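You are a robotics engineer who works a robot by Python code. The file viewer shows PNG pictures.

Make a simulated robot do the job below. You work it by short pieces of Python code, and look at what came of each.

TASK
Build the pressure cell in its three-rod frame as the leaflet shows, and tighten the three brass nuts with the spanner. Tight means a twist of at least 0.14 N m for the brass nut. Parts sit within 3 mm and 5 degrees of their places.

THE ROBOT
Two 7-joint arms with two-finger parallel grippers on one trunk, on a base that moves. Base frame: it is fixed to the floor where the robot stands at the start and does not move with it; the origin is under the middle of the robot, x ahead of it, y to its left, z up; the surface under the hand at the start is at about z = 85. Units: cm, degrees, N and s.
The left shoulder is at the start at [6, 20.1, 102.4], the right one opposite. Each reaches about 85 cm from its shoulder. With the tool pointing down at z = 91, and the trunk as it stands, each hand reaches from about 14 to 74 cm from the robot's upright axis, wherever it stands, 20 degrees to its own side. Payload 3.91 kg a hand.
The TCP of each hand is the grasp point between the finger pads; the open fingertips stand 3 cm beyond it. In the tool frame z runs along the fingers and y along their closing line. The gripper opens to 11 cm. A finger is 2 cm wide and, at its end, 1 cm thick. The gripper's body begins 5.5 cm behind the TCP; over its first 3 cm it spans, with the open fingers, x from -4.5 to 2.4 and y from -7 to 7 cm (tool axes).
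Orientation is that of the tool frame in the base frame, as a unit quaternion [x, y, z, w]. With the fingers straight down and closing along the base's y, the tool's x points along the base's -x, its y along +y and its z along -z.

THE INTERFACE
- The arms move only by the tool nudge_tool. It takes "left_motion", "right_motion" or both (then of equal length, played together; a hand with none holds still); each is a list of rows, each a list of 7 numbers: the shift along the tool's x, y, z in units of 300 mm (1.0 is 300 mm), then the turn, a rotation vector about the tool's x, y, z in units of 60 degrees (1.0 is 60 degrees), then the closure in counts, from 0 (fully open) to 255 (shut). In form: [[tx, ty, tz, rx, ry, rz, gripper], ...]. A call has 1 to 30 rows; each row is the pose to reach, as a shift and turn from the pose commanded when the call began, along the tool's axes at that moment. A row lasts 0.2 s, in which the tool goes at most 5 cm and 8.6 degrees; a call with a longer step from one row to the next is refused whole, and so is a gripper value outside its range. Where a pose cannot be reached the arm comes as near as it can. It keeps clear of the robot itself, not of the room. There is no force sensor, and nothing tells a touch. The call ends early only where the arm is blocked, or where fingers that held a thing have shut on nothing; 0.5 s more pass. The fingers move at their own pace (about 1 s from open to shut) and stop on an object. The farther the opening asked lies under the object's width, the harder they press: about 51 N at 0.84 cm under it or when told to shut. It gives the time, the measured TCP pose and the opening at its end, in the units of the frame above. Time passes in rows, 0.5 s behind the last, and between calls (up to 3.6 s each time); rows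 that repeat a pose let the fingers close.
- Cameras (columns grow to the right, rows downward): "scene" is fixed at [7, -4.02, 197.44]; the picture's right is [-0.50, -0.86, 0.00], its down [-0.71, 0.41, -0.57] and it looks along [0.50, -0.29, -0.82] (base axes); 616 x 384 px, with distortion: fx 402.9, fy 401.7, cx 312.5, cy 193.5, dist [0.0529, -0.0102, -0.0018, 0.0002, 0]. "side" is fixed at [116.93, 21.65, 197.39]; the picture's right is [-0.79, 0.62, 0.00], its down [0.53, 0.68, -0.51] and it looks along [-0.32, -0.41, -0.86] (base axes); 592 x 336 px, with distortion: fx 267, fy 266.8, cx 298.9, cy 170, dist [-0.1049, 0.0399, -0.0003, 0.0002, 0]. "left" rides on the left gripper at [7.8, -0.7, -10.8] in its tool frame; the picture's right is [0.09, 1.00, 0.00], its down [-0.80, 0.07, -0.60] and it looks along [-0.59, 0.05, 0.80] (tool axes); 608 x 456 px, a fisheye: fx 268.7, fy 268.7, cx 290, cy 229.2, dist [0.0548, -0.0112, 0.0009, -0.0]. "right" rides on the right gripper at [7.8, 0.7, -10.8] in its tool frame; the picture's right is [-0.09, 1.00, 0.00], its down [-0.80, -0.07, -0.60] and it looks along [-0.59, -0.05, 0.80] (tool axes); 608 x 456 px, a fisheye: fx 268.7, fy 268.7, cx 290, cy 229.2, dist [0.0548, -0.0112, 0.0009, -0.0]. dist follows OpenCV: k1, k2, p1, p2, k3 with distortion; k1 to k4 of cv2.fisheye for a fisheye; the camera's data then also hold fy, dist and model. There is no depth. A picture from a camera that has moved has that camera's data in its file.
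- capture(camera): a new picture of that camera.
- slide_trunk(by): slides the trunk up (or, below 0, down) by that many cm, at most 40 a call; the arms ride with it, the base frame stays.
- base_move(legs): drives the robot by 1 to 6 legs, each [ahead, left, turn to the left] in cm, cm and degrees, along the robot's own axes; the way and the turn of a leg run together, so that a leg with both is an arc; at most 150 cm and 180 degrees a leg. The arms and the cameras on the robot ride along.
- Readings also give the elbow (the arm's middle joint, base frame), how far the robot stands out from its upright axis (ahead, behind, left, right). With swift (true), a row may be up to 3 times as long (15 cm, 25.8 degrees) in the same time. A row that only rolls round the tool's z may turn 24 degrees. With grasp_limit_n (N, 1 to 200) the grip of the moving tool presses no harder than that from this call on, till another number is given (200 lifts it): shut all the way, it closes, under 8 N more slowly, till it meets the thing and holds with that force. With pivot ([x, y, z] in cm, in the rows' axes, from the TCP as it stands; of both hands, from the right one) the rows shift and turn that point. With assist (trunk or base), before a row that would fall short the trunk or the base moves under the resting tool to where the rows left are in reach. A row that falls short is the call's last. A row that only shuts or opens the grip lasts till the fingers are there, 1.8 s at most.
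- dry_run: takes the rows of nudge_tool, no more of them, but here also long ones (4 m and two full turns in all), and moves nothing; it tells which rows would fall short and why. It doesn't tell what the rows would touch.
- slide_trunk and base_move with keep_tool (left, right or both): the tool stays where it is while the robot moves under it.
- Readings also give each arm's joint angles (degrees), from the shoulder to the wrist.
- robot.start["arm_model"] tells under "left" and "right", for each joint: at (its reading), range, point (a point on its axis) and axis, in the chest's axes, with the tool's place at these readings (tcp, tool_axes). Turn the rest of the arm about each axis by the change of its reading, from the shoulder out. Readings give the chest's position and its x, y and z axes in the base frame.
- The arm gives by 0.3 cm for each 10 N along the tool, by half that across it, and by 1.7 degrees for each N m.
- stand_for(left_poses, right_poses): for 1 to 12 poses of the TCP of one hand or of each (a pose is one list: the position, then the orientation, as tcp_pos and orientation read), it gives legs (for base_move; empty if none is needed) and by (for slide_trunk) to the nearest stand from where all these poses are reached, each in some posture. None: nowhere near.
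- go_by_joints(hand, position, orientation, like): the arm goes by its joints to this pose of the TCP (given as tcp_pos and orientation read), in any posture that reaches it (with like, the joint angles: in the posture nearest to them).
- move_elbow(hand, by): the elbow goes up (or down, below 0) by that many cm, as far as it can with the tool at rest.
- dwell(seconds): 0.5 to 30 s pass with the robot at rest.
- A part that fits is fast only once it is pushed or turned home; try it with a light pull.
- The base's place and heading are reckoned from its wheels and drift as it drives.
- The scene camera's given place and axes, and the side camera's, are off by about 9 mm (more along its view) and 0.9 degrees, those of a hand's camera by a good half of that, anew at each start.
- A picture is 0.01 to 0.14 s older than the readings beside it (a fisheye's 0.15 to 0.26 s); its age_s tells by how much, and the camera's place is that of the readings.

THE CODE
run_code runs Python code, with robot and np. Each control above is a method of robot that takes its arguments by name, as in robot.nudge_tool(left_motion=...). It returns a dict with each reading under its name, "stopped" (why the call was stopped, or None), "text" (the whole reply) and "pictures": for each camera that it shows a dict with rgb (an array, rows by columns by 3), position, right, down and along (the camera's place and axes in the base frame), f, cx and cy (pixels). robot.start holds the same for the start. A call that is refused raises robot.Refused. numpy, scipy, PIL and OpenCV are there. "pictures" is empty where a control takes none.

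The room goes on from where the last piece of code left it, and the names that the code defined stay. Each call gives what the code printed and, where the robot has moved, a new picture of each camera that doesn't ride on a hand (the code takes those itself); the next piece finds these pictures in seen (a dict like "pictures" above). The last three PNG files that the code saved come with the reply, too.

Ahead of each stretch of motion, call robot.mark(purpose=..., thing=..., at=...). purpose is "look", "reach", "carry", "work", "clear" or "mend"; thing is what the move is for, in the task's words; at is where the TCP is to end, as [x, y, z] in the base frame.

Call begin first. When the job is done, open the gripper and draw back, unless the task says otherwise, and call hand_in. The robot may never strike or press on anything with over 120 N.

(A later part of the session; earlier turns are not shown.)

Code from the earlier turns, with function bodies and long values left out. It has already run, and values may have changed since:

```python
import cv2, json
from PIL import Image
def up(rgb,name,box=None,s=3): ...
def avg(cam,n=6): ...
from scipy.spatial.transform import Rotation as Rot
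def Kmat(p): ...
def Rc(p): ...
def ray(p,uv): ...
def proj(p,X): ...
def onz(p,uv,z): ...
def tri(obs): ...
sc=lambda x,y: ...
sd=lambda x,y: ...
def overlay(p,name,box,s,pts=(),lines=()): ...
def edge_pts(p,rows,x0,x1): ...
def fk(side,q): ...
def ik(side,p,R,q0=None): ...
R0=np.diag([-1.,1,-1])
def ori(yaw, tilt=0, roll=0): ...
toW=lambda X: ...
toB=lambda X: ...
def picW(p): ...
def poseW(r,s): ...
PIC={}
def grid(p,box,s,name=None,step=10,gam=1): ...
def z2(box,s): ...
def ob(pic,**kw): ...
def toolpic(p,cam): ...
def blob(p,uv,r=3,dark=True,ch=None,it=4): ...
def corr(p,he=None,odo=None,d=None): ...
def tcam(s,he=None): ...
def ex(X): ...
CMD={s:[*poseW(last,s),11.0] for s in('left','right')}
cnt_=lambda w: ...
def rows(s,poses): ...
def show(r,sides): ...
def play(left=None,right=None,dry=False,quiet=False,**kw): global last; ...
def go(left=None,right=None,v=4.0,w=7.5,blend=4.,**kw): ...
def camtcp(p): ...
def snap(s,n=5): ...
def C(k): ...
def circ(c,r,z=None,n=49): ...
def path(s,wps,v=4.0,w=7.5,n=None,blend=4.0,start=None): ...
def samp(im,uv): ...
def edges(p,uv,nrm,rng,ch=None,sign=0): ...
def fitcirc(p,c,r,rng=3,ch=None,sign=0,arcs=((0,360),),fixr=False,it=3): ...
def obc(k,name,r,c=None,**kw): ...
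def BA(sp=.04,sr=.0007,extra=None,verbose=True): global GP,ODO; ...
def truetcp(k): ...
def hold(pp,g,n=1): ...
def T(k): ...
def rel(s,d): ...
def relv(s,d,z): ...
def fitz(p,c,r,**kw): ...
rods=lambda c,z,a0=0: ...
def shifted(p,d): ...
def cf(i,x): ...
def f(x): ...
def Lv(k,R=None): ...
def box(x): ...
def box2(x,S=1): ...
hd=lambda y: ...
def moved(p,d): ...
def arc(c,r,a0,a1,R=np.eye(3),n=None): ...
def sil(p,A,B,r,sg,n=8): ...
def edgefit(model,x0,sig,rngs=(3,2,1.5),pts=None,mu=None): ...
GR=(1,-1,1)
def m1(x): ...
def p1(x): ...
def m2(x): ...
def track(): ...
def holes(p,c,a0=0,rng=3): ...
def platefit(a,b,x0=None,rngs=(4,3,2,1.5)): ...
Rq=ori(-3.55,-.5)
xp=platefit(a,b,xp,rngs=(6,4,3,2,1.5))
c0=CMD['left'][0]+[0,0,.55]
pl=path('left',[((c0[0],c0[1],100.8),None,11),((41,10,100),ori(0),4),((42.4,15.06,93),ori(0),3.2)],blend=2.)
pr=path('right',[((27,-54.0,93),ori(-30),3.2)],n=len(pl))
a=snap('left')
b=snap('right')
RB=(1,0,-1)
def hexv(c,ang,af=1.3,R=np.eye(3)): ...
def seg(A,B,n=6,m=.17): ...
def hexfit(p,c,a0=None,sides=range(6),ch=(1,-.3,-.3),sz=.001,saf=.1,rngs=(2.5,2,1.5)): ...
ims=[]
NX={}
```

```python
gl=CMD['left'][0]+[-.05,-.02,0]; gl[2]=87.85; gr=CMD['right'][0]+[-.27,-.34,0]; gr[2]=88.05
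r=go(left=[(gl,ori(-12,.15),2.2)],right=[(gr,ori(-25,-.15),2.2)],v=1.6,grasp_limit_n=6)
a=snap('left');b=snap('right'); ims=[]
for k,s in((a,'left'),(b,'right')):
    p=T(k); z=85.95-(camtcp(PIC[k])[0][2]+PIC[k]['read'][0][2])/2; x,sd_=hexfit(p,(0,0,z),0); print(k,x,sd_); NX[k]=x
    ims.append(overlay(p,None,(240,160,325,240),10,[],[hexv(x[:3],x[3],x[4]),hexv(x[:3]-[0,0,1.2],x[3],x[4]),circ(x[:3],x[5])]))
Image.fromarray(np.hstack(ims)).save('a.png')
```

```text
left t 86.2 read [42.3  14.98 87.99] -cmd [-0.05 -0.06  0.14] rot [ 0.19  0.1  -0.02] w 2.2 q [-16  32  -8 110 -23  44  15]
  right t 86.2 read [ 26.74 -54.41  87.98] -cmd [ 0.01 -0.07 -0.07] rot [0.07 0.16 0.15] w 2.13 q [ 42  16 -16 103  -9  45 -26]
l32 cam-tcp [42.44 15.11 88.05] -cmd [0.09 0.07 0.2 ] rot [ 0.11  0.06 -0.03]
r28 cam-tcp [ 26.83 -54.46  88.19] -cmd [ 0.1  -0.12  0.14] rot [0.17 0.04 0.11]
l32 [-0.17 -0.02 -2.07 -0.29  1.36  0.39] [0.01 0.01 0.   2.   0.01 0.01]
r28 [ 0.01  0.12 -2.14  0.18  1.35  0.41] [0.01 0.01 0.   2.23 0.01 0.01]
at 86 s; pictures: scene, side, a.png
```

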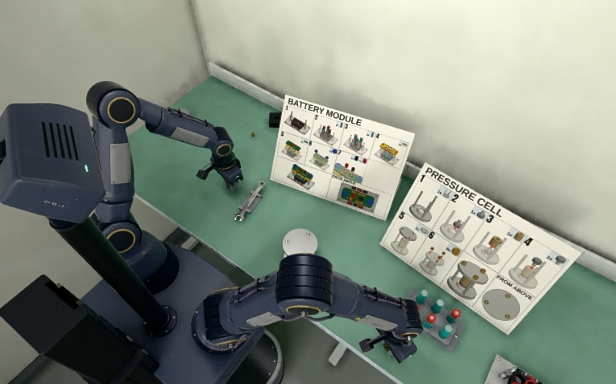

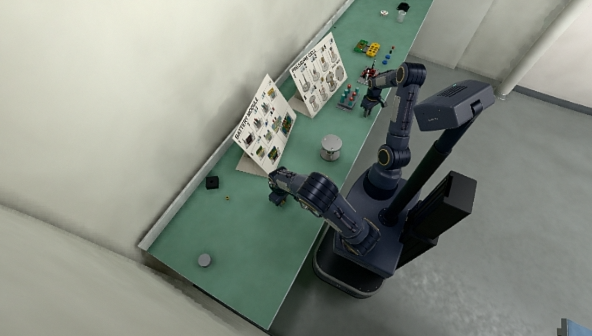

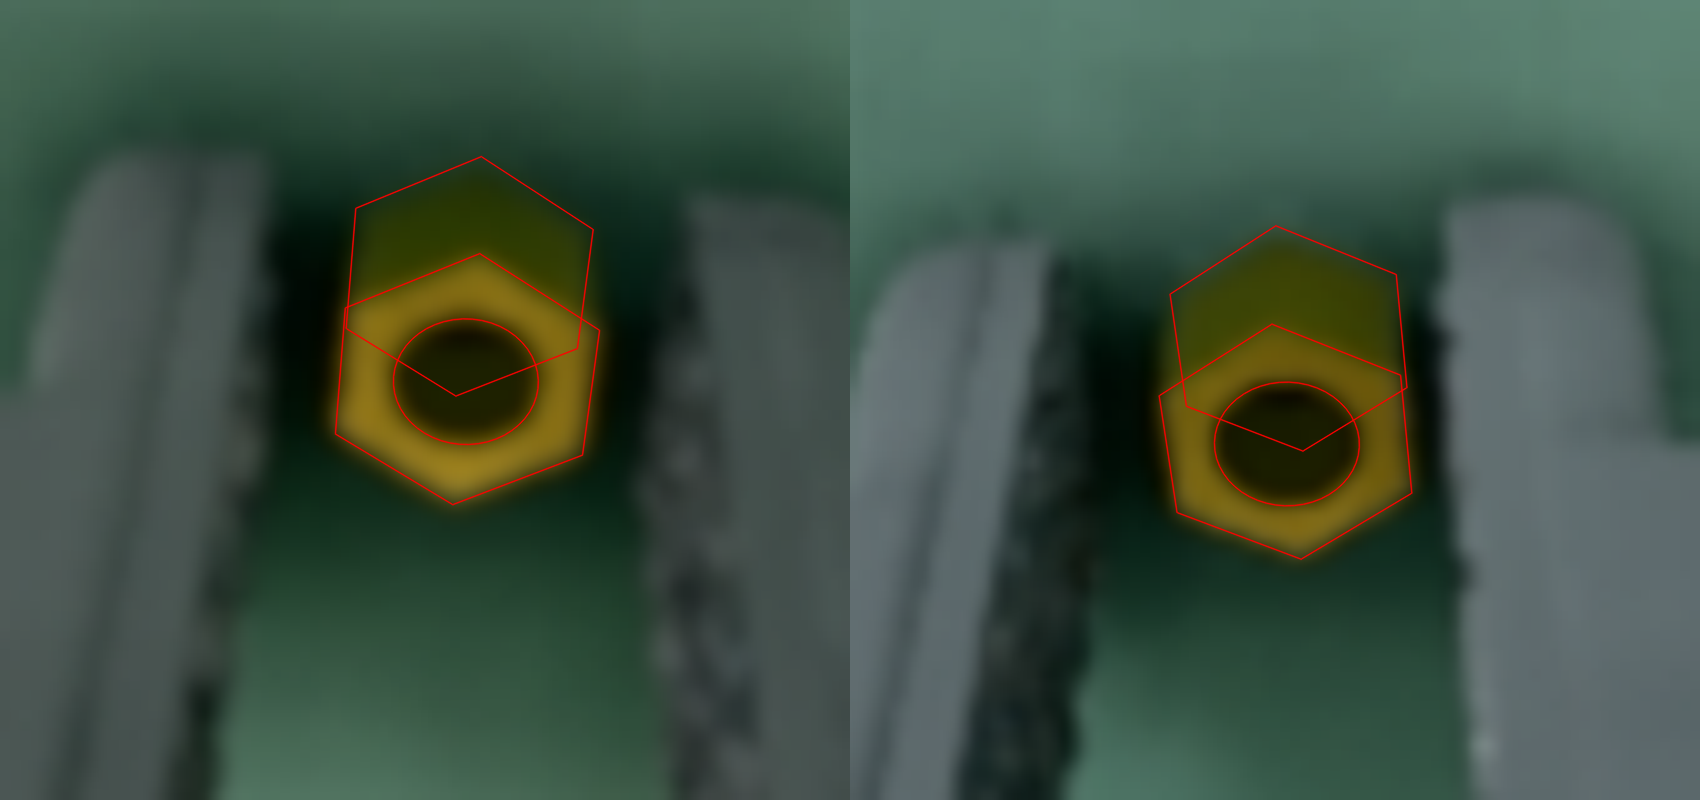

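```python
gl=rel('left',(-.14,-.01,0));gr=rel('right',(0,.1,0))
r=play(left=[(gl,CMD['left'][1],1.9),(gl,CMD['left'][1],0.)],right=[(gr,CMD['right'][1],1.9),(gr,CMD['right'][1],0.)],grasp_limit_n=6)
a=snap('left');b=snap('right'); NH={}
for k,s,z in((a,'left',-2.07),(b,'right',-2.14)):
    p=T(k); x,sd_=hexfit(p,(0,0,z),0); print(k,x); NH[s]=x
assert 1.1<r['left_width']<1.36 and 1.1<r['right_width']<1.36
FCl=np.array([34.68,-19.97,85.68]); RDl=rods(FCl,FCl[2]+9.42,-2.6); print(RDl)
g=RDl[1]+[0,0,3.27+1.8]
wl=[((42,13,96),ori(0),0),((37,-5,102),ori(50),0),(g+[0,0,1.5],ori(88),0),(g,ori(88),0)]; wr=[((27.5,-53,96),ori(-20),0),((36,-40,97.5),ori(10),0)]
go(wl,wr,dry=True)
robot.mark(purpose='carry',thing='brass nut',at=toB(g-[0,0,1.8]))
r=go(wl,wr,w=8.3); last=robot.dwell(seconds=.5)
a=snap('left');b=snap('right')
grid(PIC[a],(130,20,430,260),5,'a.png',gam=.7)
grid(PIC[b],(420,100,608,300),6,'b.png',gam=.7);
```

```text
left t 87.5 read [42.11 15.05 88.05] -cmd [-0.1  -0.01  0.2 ] rot [0.13 0.2  0.05] w 1.27 q [-16  32  -8 110 -23  44  15]
  right t 87.5 read [ 26.77 -54.14  88.03] -cmd [ 0.    0.11 -0.02] rot [-0.04  0.12 -0.01] w 1.25 q [ 42  16 -16 104 -10  44 -25]
l33 cam-tcp [42.21 15.1  88.02] -cmd [-0.01  0.04  0.17] rot [0.03 0.21 0.24]
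r29 cam-tcp [ 26.7  -54.35  88.06] -cmd [-0.08 -0.1   0.01] rot [-0.1  -0.1  -0.03]
l33 [ 0.18 -0.01 -2.07 -0.23  1.34  0.4 ]
r29 [ 0.07 -0.02 -2.14 -1.56  1.32  0.41]
[array([ 38.48, -20.14,  95.1 ]), array([ 32.93, -16.6 ,  95.1 ]), array([ 32.63, -23.17,  95.1 ])]
every row is in reach
  left t 91.1 read [ 32.78 -16.68 100.41] -cmd [-0.16 -0.08  0.24] rot [ 0.16  0.2  -0.2 ] w 1.27 q [-67  46 -16  82   0  69 142]
  right t 91.1 read [ 35.9  -39.91  97.53] -cmd [-0.1   0.09  0.03] rot [-0.25 -0.05 -0.19] w 1.25 q [ 21   7  -2 106 -21  60 -24]
l34 cam-tcp [ 32.7  -16.7  100.43] -cmd [-0.24 -0.11  0.26] rot [ 0.23  0.08 -0.21]
r30 cam-tcp [ 35.95 -40.07  97.44] -cmd [-0.05 -0.07 -0.06] rot [-0.18  0.01 -0.22]
at 92 s; pictures: scene, side, a.png, b.png
```

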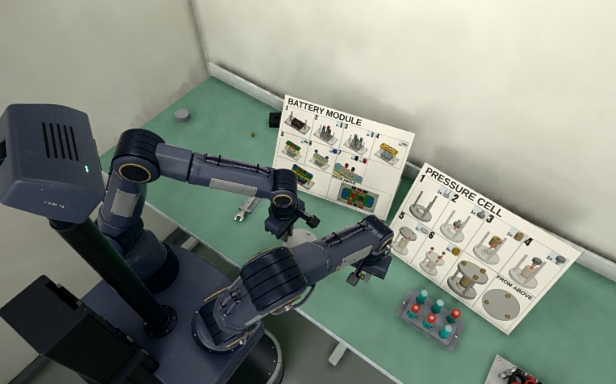

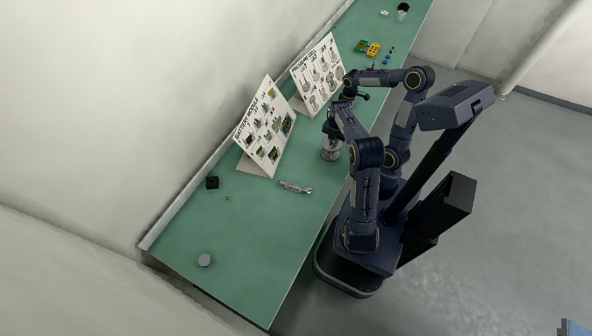

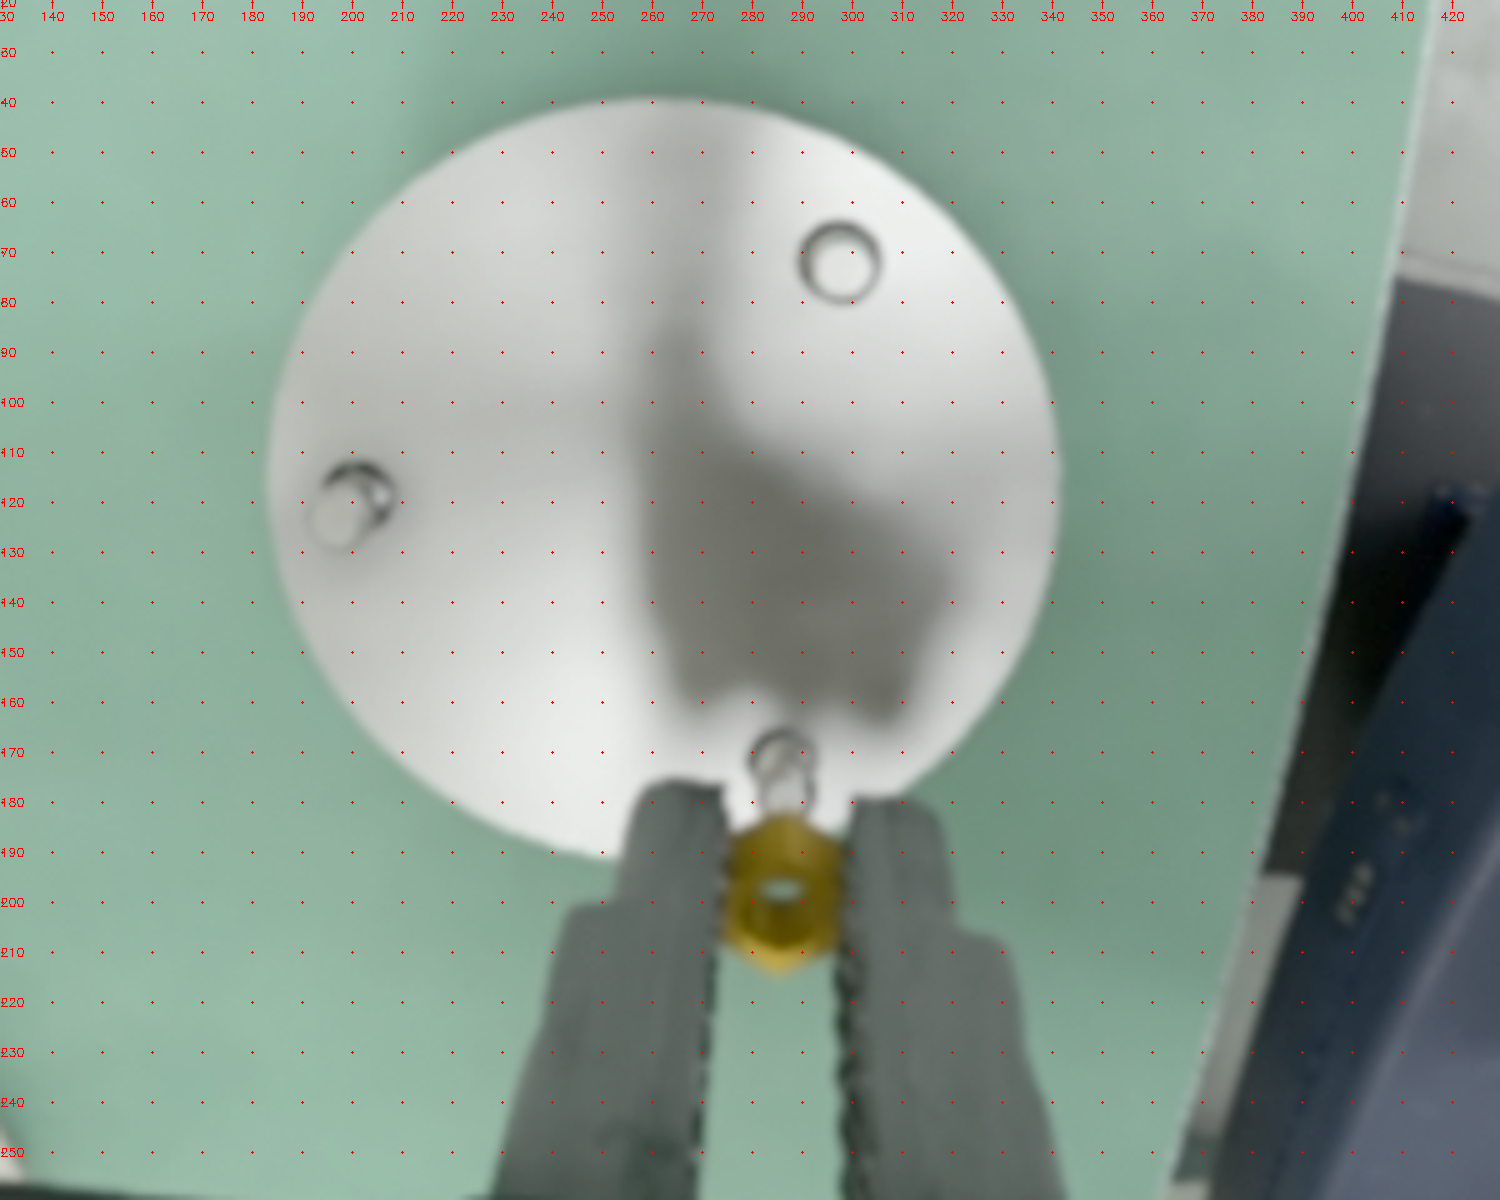

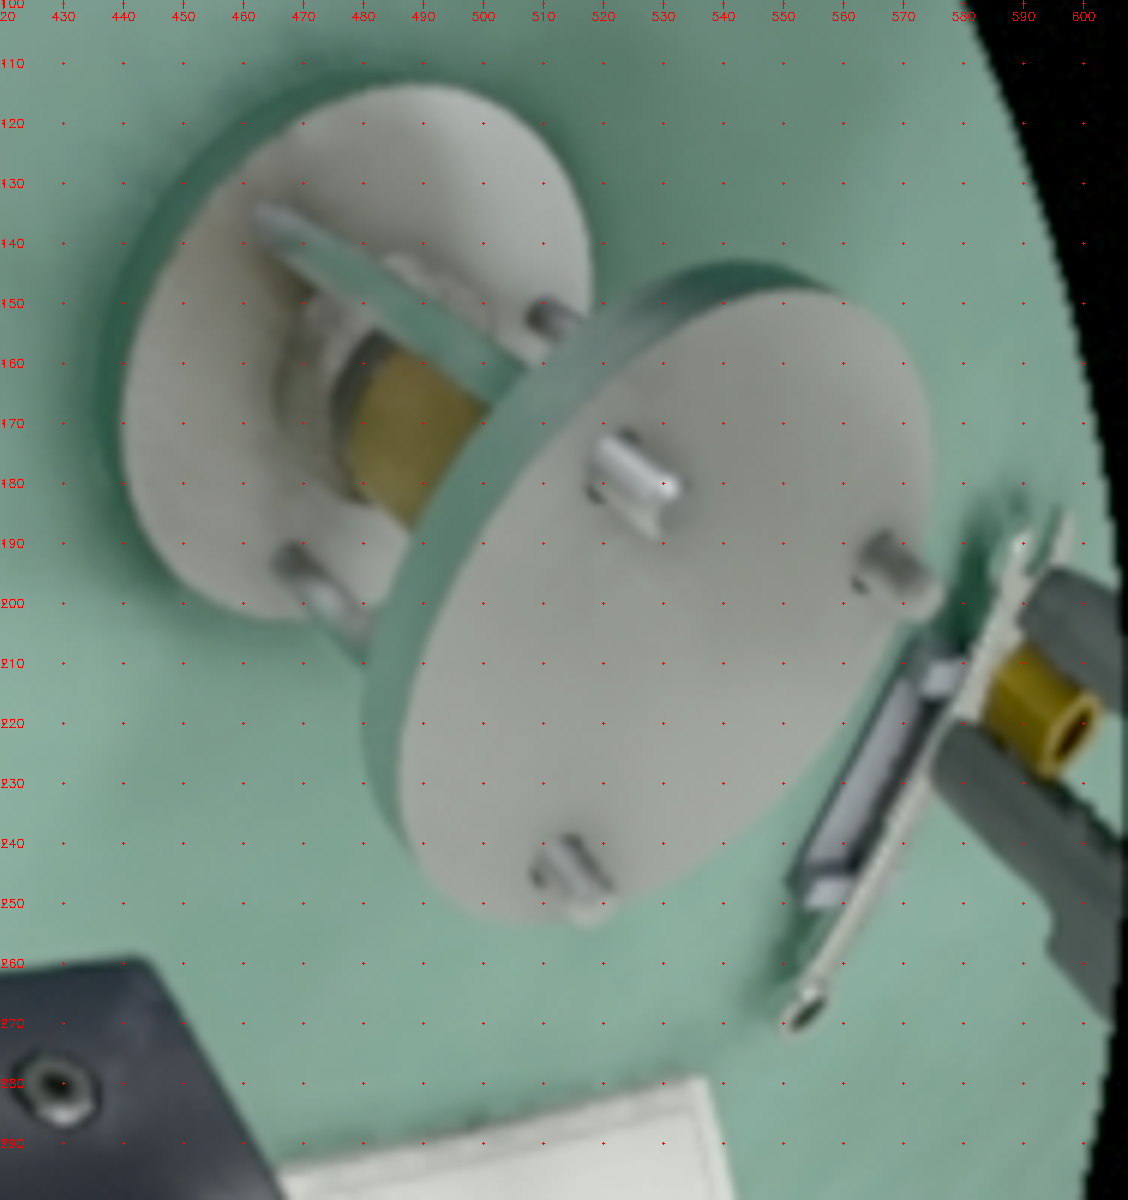

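```python
def visible(k,X,p):
    """mask of points not hidden by this hand's own fingers or body"""
    uv=proj(p,X); t=T(k); w=PIC[k]['w']/2; m=np.zeros((456,608),np.uint8)
    for sg in(1,-1):
        G=np.array([(x,sg*(w+y),z) for x in(-1.1,1.1) for y,z in((-.1,-3.1),(1.15,-3.1),(1.7,-1.),(-.1,5),(2,5))]); cv2.fillConvexPoly(m,cv2.convexHull(proj(t,G).astype(np.int32)),1)
    if w<1.3: cv2.fillConvexPoly(m,cv2.convexHull(proj(t,np.r_[circ((0,0,-3.4),1),circ((0,0,-1.8),1)]).astype(np.int32)),1)
    m[255:]=1; m=cv2.dilate(m,np.ones((7,7),np.uint8)); i=np.round(uv).astype(int); ok=(i[:,0]>5)&(i[:,0]<602)&(i[:,1]>5)&(i[:,1]<450)&(np.hypot(*(uv-[290,229]).T)<310)
    ok[ok]=m[i[ok,1],i[ok,0]]==0; return ok
def runs(X,ok,mn=4):
    out=[];cur=[]
    for x,o in zip(X,ok):
        if o: cur.append(x)
        else:
            if len(cur)>=mn: out.append(np.array(cur))
            cur=[]
    if len(cur)>=mn: out.append(np.array(cur))
    return out
def Rmeas(k):
    p=PIC[k]; Rcmd=p['cmd'][1]; e=(Rot.from_matrix(camtcp(p)[1]@Rcmd.T).as_rotvec()+Rot.from_matrix(p['read'][1]@Rcmd.T).as_rotvec())*.45; return Rot.from_rotvec(e).as_matrix()@Rcmd
def Pmeas(k): return (camtcp(PIC[k])[0]+PIC[k]['read'][0])/2
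PC=np.array([34.68,-19.95,94.15]); FYAW=-2.6
def seeplate(k,rngs=(7,4,2,1.5),skip=None):
    p=Lv(k,Rmeas(k)); c0=PC-Pmeas(k); A=arc((0,0,0),5.01,0,360,n=91); ok=visible(k,A+c0,p)
    if skip: ok&=~skip(A+c0,p)
    segs=runs(A,ok)
    x,sd_,err=edgefit(lambda x:[(p,S+x,GR) for S in segs],c0,[.3]*3,rngs=rngs); return p,x,sd_
pL,c,sd_=seeplate(a); print('plate',c,sd_,c+Pmeas(a)); Rd=rods(c,c[2]+1.04,FYAW); print(Rd[1])
cl=shifted(pL,-c); pR=shifted(Lv(b,Rmeas(b)),Pmeas(b)-PC)
def mo(x):
    r_=moved(pR,x); return [(r_,arc((0,0,0),5.0,130,345),GR),(r_,arc((0,0,0),5.0,15,90),GR),(r_,arc((0,0,-x[6]),5.01,130,350),GR)]
xo,sd_,err=edgefit(mo,[0]*6+[8.38],[.3]*3+[.002]*3+[.05],rngs=(5,3,2,1.5)); print(xo,sd_,err); cr=moved(pR,xo); CRobs=cr
uvr=blob(cr,z2((420,100),6)(1071,741),3.5,ch=(1,0,0)); xh,_=hexfit(T(a),(.18,0,-2.07),0,sides=(5,0),ch=RB,saf=.01); print(xh)
X,e=tri([(cl,proj(T(a),NH['left'][:3])),(cr,uvr)]); print('nut top',X,e,'in hand',R0@Rmeas(a).T@(X+c))
Lr=[circ(X,.3) for X in rods((0,0),1.04,FYAW)]+[circ(X,.45) for X in rods((0,0),0,FYAW)]
Image.fromarray(np.hstack([overlay(cl,None,(175,30,350,230),5,[],[circ((0,0,0),5)]+Lr+[hexv(X,88),hexv(X-[0,0,1.2],88)]),overlay(cr,None,(483,140,608,265),8,[],[X_ for _,X_,_ in mo(xo)]+Lr+[hexv(X,88),hexv(X-[0,0,1.2],88)])])).save('a.png')
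```

```text
plate [ 1.77 -3.18 -6.15] [0.01 0.01 0.02] [ 34.52 -19.87  94.27]
[ 0.02  0.19 -5.11]
[ 0.1   0.1  -0.24 -0.   -0.   -0.    8.37] [0.06 0.04 0.05 0.   0.   0.   0.03] [-0.05, 0.14, 0.03]
[ 0.16 -0.01 -2.07  0.04  1.3   0.42]
nut top [-1.75  3.33  4.13] [0.010227933747789483, 0.010227933747788484] in hand [ 0.14 -0.03 -2.02]
at 92 s; pictures: a.png
```

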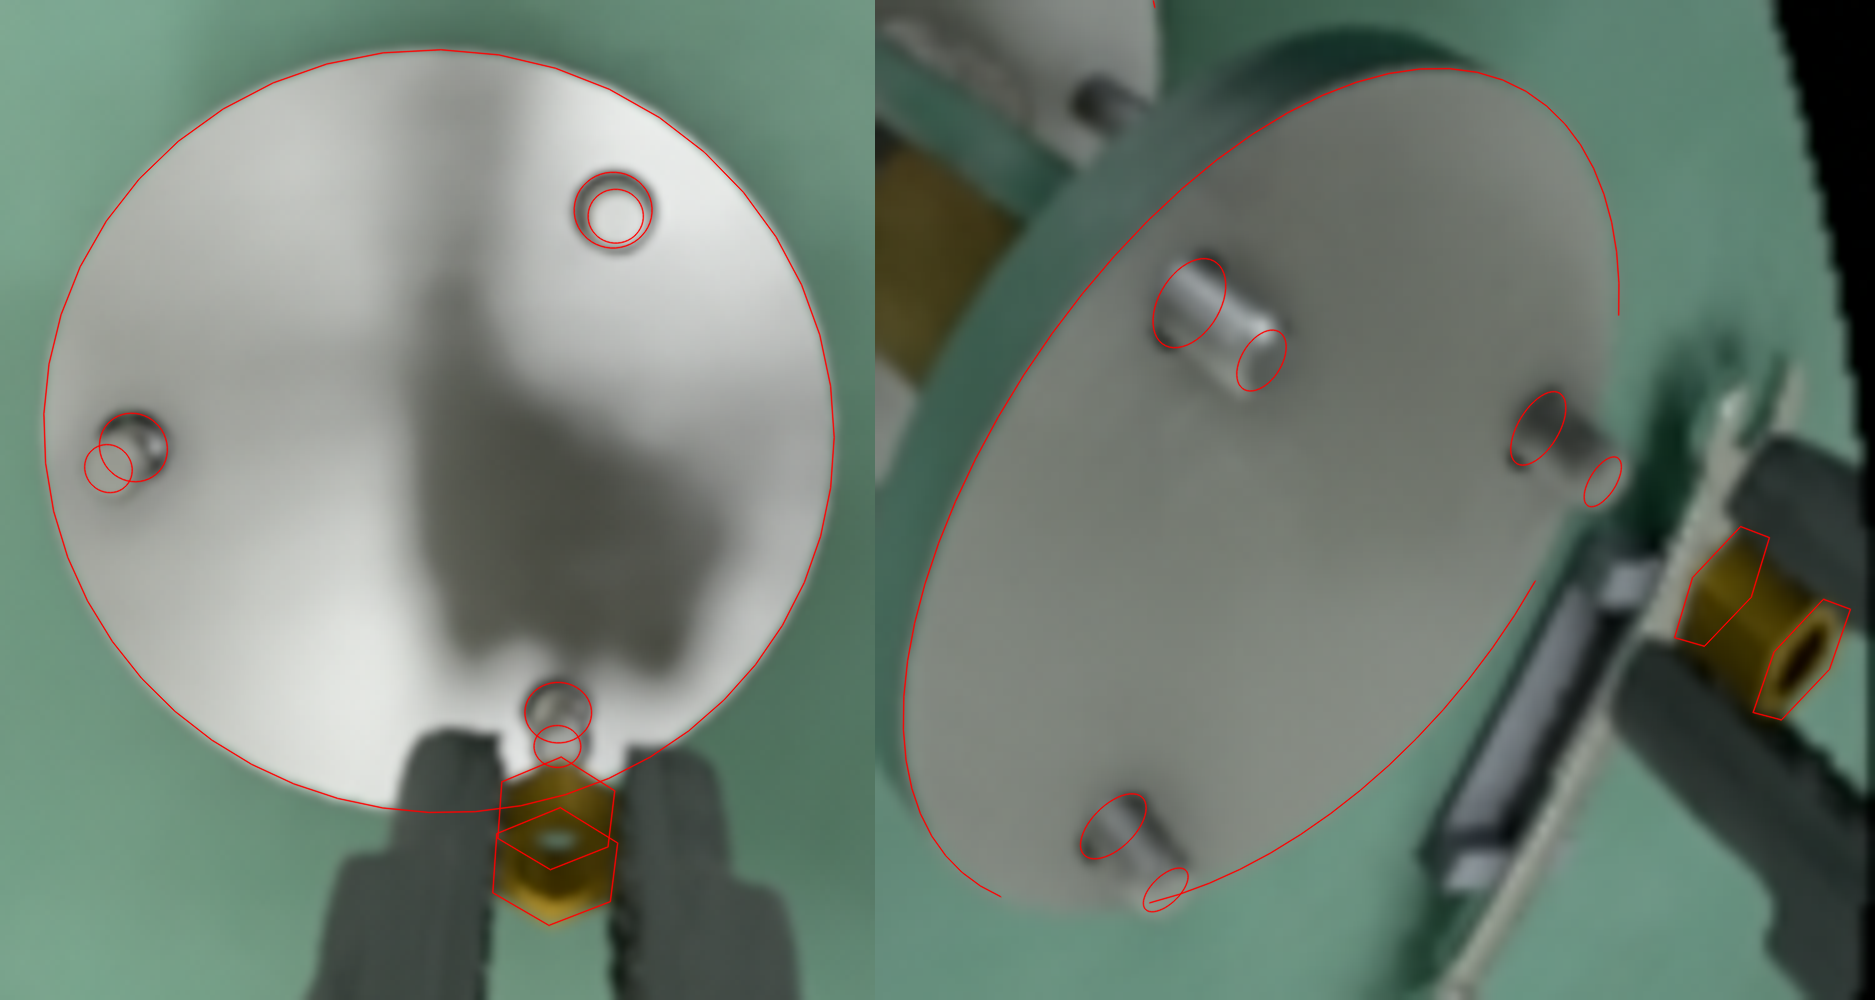

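```python
NHand={'left':np.array([.14,-.03,-2.02]),'right':np.array([.04,-.02,-2.09])}
def nutlook(s,i,obs=True,name='a.png',ang=None):
    k=snap(s,3); p,c,sd_=seeplate(k); Rm=Rmeas(k); rod=rods(c,c[2]+1.04,FYAW)[i]; yaw=np.degrees(np.arctan2(-Rm[1,0],-Rm[0,0])); t=T(k)
    nh=fitcirc(t,NHand[s],.41,rng=3,ch=(1,0,0),sign=1,arcs=((-110,110),),fixr=True)[0]
    X=Rm@R0@NHand[s]; print('  plate',c+Pmeas(k),'rod-tcp',rod,'rod-nut',(rod-X)[:2],'nut top over plate %.2f'%(X[2]-c[2]),'bore in hand',nh)
    q=shifted(p,-c); Lr=[circ(Y,.3) for Y in rods((0,0),1.04,FYAW)]+[circ(Y,.45) for Y in rods((0,0),0,FYAW)]+[circ((0,0,0),5)]
    ims=[overlay(q,None,(150,40,420,270),3.5,[],Lr+[hexv(X-c,yaw)])[:800]]
    if obs:
        o='right' if s=='left' else 'left'; q2=dict(CRobs); q2['rgb']=avg(o,3)['rgb']; u=proj(q2,X-c).astype(int); x0=min(max(u[0]-45,0),528)
        ims.append(overlay(q2,None,(x0,u[1]-45,x0+80,u[1]+35),10,[],[circ((0,0,0),5),hexv(X-c,yaw)]))
    Image.fromarray(np.hstack(ims)).save(name); return k,rod,X,c
r=go(left=[(CMD['left'][0]+[0,.02,-1.6],None,0)],v=.7)
k,rod,X,c=nutlook('left',1)
```

```text
left t 93.1 read [ 32.83 -16.53  98.82] -cmd [-0.1   0.04  0.25] rot [ 0.16  0.2  -0.32] w 1.27 q [-66  47 -16  84   0  67 141]
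l35 cam-tcp [ 32.8  -16.53  98.99] -cmd [-0.13  0.05  0.42] rot [ 0.3   0.07 -0.19]
  plate [ 34.57 -19.87  94.28] rod-tcp [ 0.01  0.04 -3.59] rod-nut [-0.02 -0.11] nut top over plate 2.61 bore in hand [ 0.13 -0.02 -2.02]
at 93 s; pictures: scene, side, a.png
```

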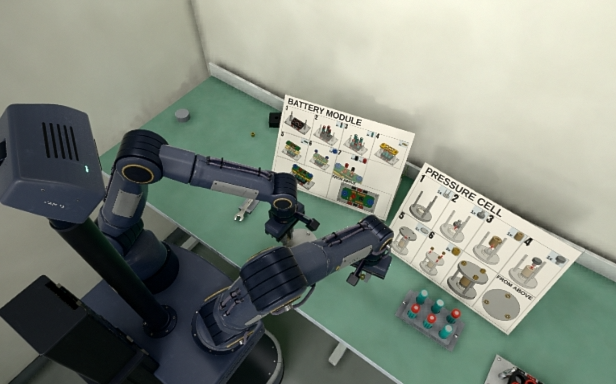

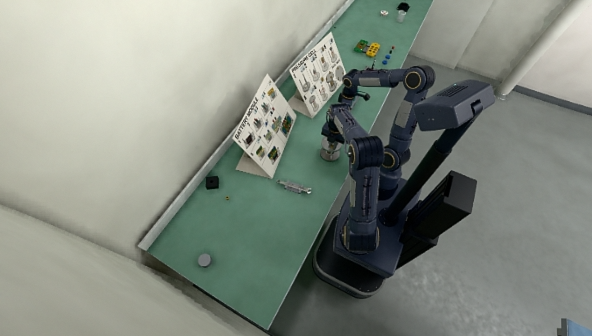

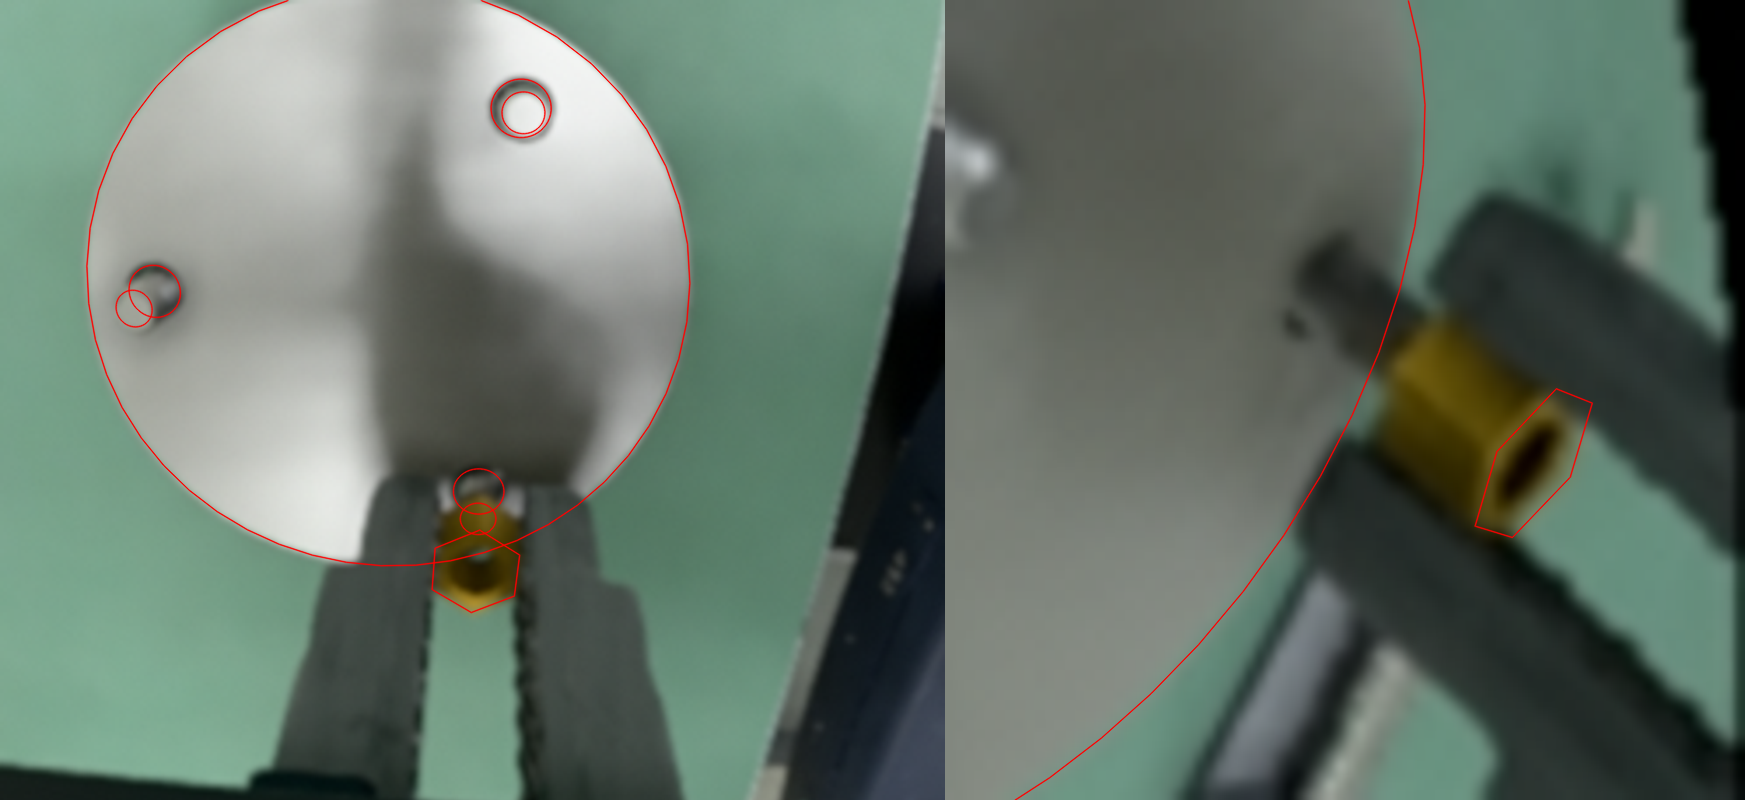

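```python
g=CMD['left'][0]+[-.01,-.05,0]; Rn=CMD['left'][1]
r=play(left=[(g-[0,0,d_],Rn,0.) for d_ in(.08,.3,.5,.62,.65)])
k,rod,X,c=nutlook('left',1)
def yawof(R): return np.degrees(np.arctan2(-R[1,0],-R[0,0]))
def twist(s,ang,dz=0,piv=(0,0,0),g=None,start=None,w=23.5,dxy=(0,0)):
    p0,R0_,g0=CMD[s] if start is None else start; n=3
    prof=lambda n:np.minimum(np.interp(np.arange(n),[0,1],[.5,1]),np.interp(np.arange(n)[::-1],[0,1,2],[.15,.65,1]))
    while prof(n).sum()*w<abs(ang): n+=1
    f=np.cumsum(prof(n))/prof(n).sum(); e=R0_@R0@np.array([piv[0],piv[1],0.]); out=[]
    for u in f:
        Z=Rot.from_rotvec(-R0_[:,2]*ang*u,degrees=True).as_matrix(); out.append((p0+e-Z@e+np.array([dxy[0],dxy[1],dz])*u,Z@R0_,g0 if g is None else g))
    return out
def rows(s,poses):
    p0,R0_,_=CMD[s]; out=[]; prev=np.zeros(3)
    for p,R,g in poses:
        v=Rot.from_matrix(R0_.T@R).as_rotvec(degrees=True); m=np.linalg.norm(v)
        if m>1e-6: v=min([v*(m+360*j)/m for j in(-1,0,1)],key=lambda u:np.linalg.norm(u-prev))
        prev=v; v=np.where(np.abs(v)<1e-7,0,v); out.append([*map(float,R0_.T@(p-p0)/30),*map(float,v/60),cnt_(g)])
    return out
pp=twist('left',-300,-.12,NHand['left']); print(np.array(rows('left',pp))); play(left=pp,dry=True); print([l for l in r['text'].split('\n') if 'allow' in l])
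```

```text
left t 94.3 read [ 32.78 -16.5   98.08] -cmd [-0.14  0.12  0.16] rot [ 0.16  0.2  -0.32] w 1.27 q [-66  48 -16  85   0  66 141]
l36 cam-tcp [ 32.71 -16.49  98.16] -cmd [-0.21  0.14  0.24] rot [ 0.14  0.19 -0.27]
  plate [ 34.53 -19.77  94.21] rod-tcp [ 0.04  0.1  -2.87] rod-nut [ 0.01 -0.04] nut top over plate 1.89 bore in hand [ 0.12 -0.01 -2.02]
[[ -0.     0.     0.     0.     0.     0.19 255.  ]
 [ -0.     0.     0.     0.     0.     0.56 255.  ]
 [ -0.     0.     0.     0.     0.     0.94 255.  ]
 [ -0.     0.     0.     0.     0.     1.32 255.  ]
 [ -0.01   0.     0.     0.     0.     1.69 255.  ]
 [ -0.01   0.     0.     0.     0.     2.07 255.  ]
 [ -0.01   0.     0.     0.     0.     2.44 255.  ]
 [ -0.01  -0.     0.     0.     0.     2.82 255.  ]
 [ -0.01  -0.     0.     0.     0.     3.2  255.  ]
 [ -0.01  -0.     0.     0.     0.     3.57 255.  ]
 [ -0.01  -0.01   0.     0.     0.     3.95 255.  ]
 [ -0.    -0.01   0.     0.     0.     4.32 255.  ]
 [ -0.    -0.01   0.     0.     0.     4.7  255.  ]
 [ -0.    -0.     0.     0.     0.     4.94 255.  ]
 [ -0.    -0.     0.     0.     0.     5.   255.  ]]
every row is in reach
["left joints allow a turn about the tool's z of: [350.0, -60.0]"]
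at 94 s; pictures: scene, side, a.png
```

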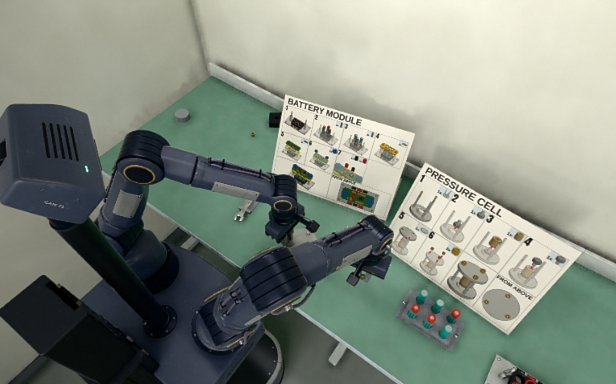

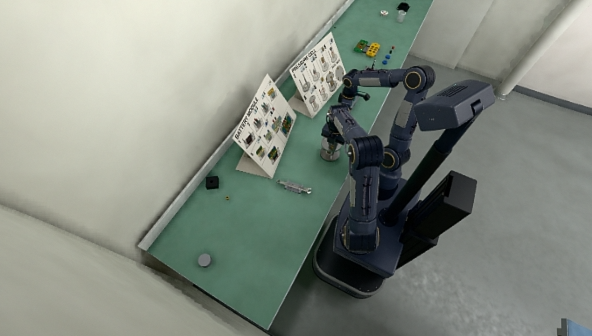

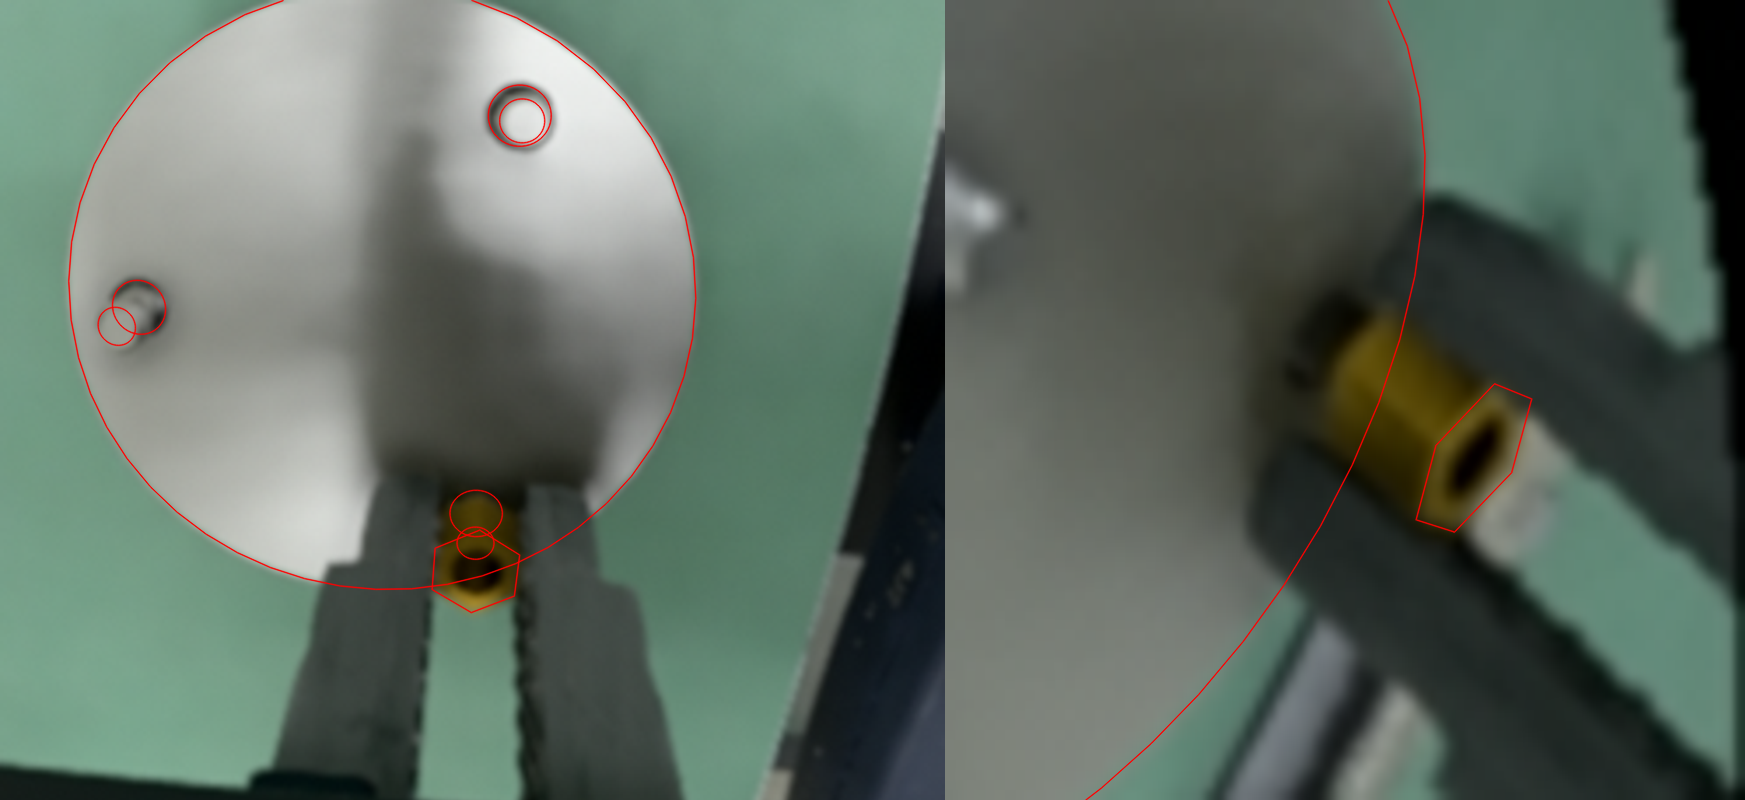

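```python
g=CMD['left'][0].copy()
r=play(left=[(g-[0,0,d_],Rn,0.) for d_ in(.14,.26,.3)])
k,rod,X,c=nutlook('left',1)
```

```text
left t 95.0 read [ 32.81 -16.54  98.03] -cmd [-0.11  0.09  0.41] rot [ 0.16  0.2  -0.32] w 1.27 q [-66  48 -16  85   0  65 141]
l37 cam-tcp [ 32.68 -16.53  97.99] -cmd [-0.25  0.1   0.37] rot [ 0.17  0.14 -0.27]
  plate [ 34.54 -19.79  94.27] rod-tcp [ 0.05  0.12 -2.71] rod-nut [ 0.02 -0.03] nut top over plate 1.73 bore in hand [ 0.11 -0.   -2.02]
at 95 s; pictures: scene, side, a.png
```

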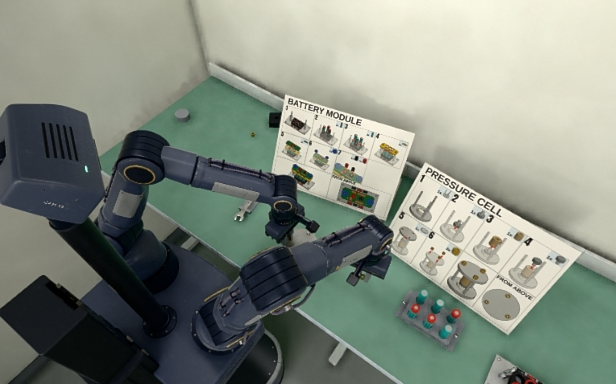

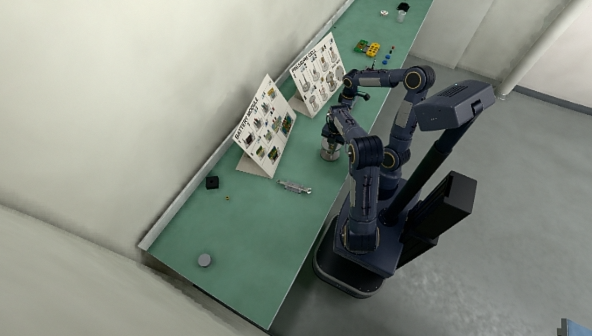

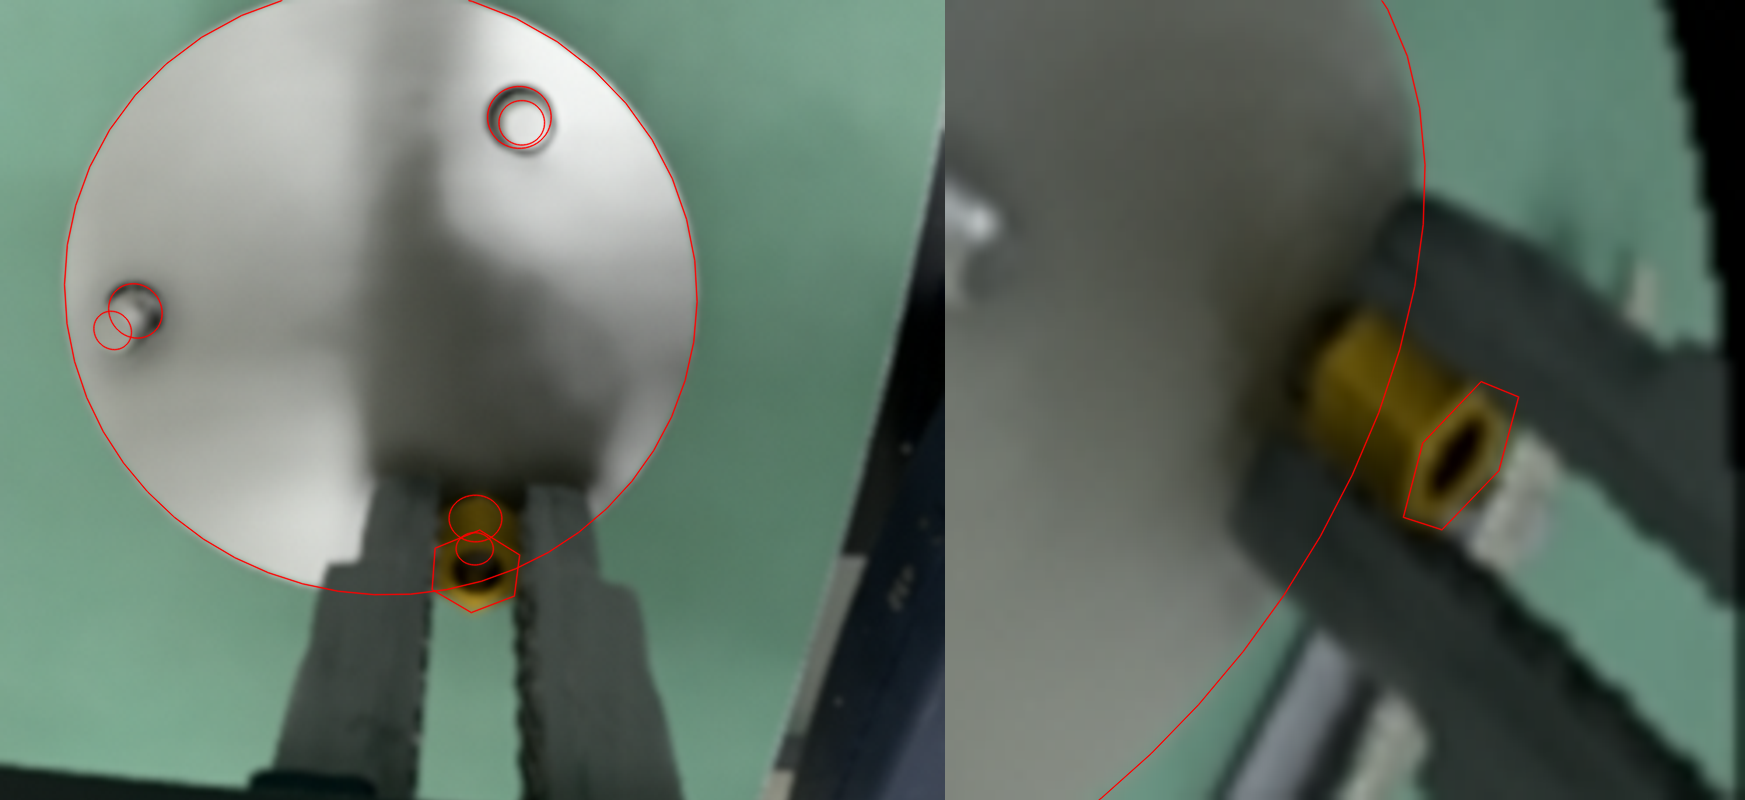

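```python
NHand['left']=np.array([.12,-.01,-2.02])
robot.mark(purpose='work',thing='brass nut',at=toB(CMD['left'][0]-[0,0,.5]))
r=play(left=twist('left',-300,-.16,NHand['left']))
k,rod,X,c=nutlook('left',1)
grid(PIC[k],(130,100,430,300),4,'b.png',gam=.7);
```

```text
left t 98.5 read [ 32.81 -16.46  97.91] -cmd [-0.23  0.12  0.45] rot [ 0.08  0.14 -0.07] w 1.27 q [ -26   59   51   84  -50   81 -124]
l38 cam-tcp [ 32.8  -16.5   97.81] -cmd [-0.23  0.08  0.35] rot [ 0.21  0.23 -0.12]
  plate [ 34.44 -19.82  94.24] rod-tcp [-0.12  0.03 -2.58] rod-nut [-0.01 -0.05] nut top over plate 1.60 bore in hand [ 0.14 -0.01 -2.02]
at 98 s; pictures: scene, side, a.png, b.png
```

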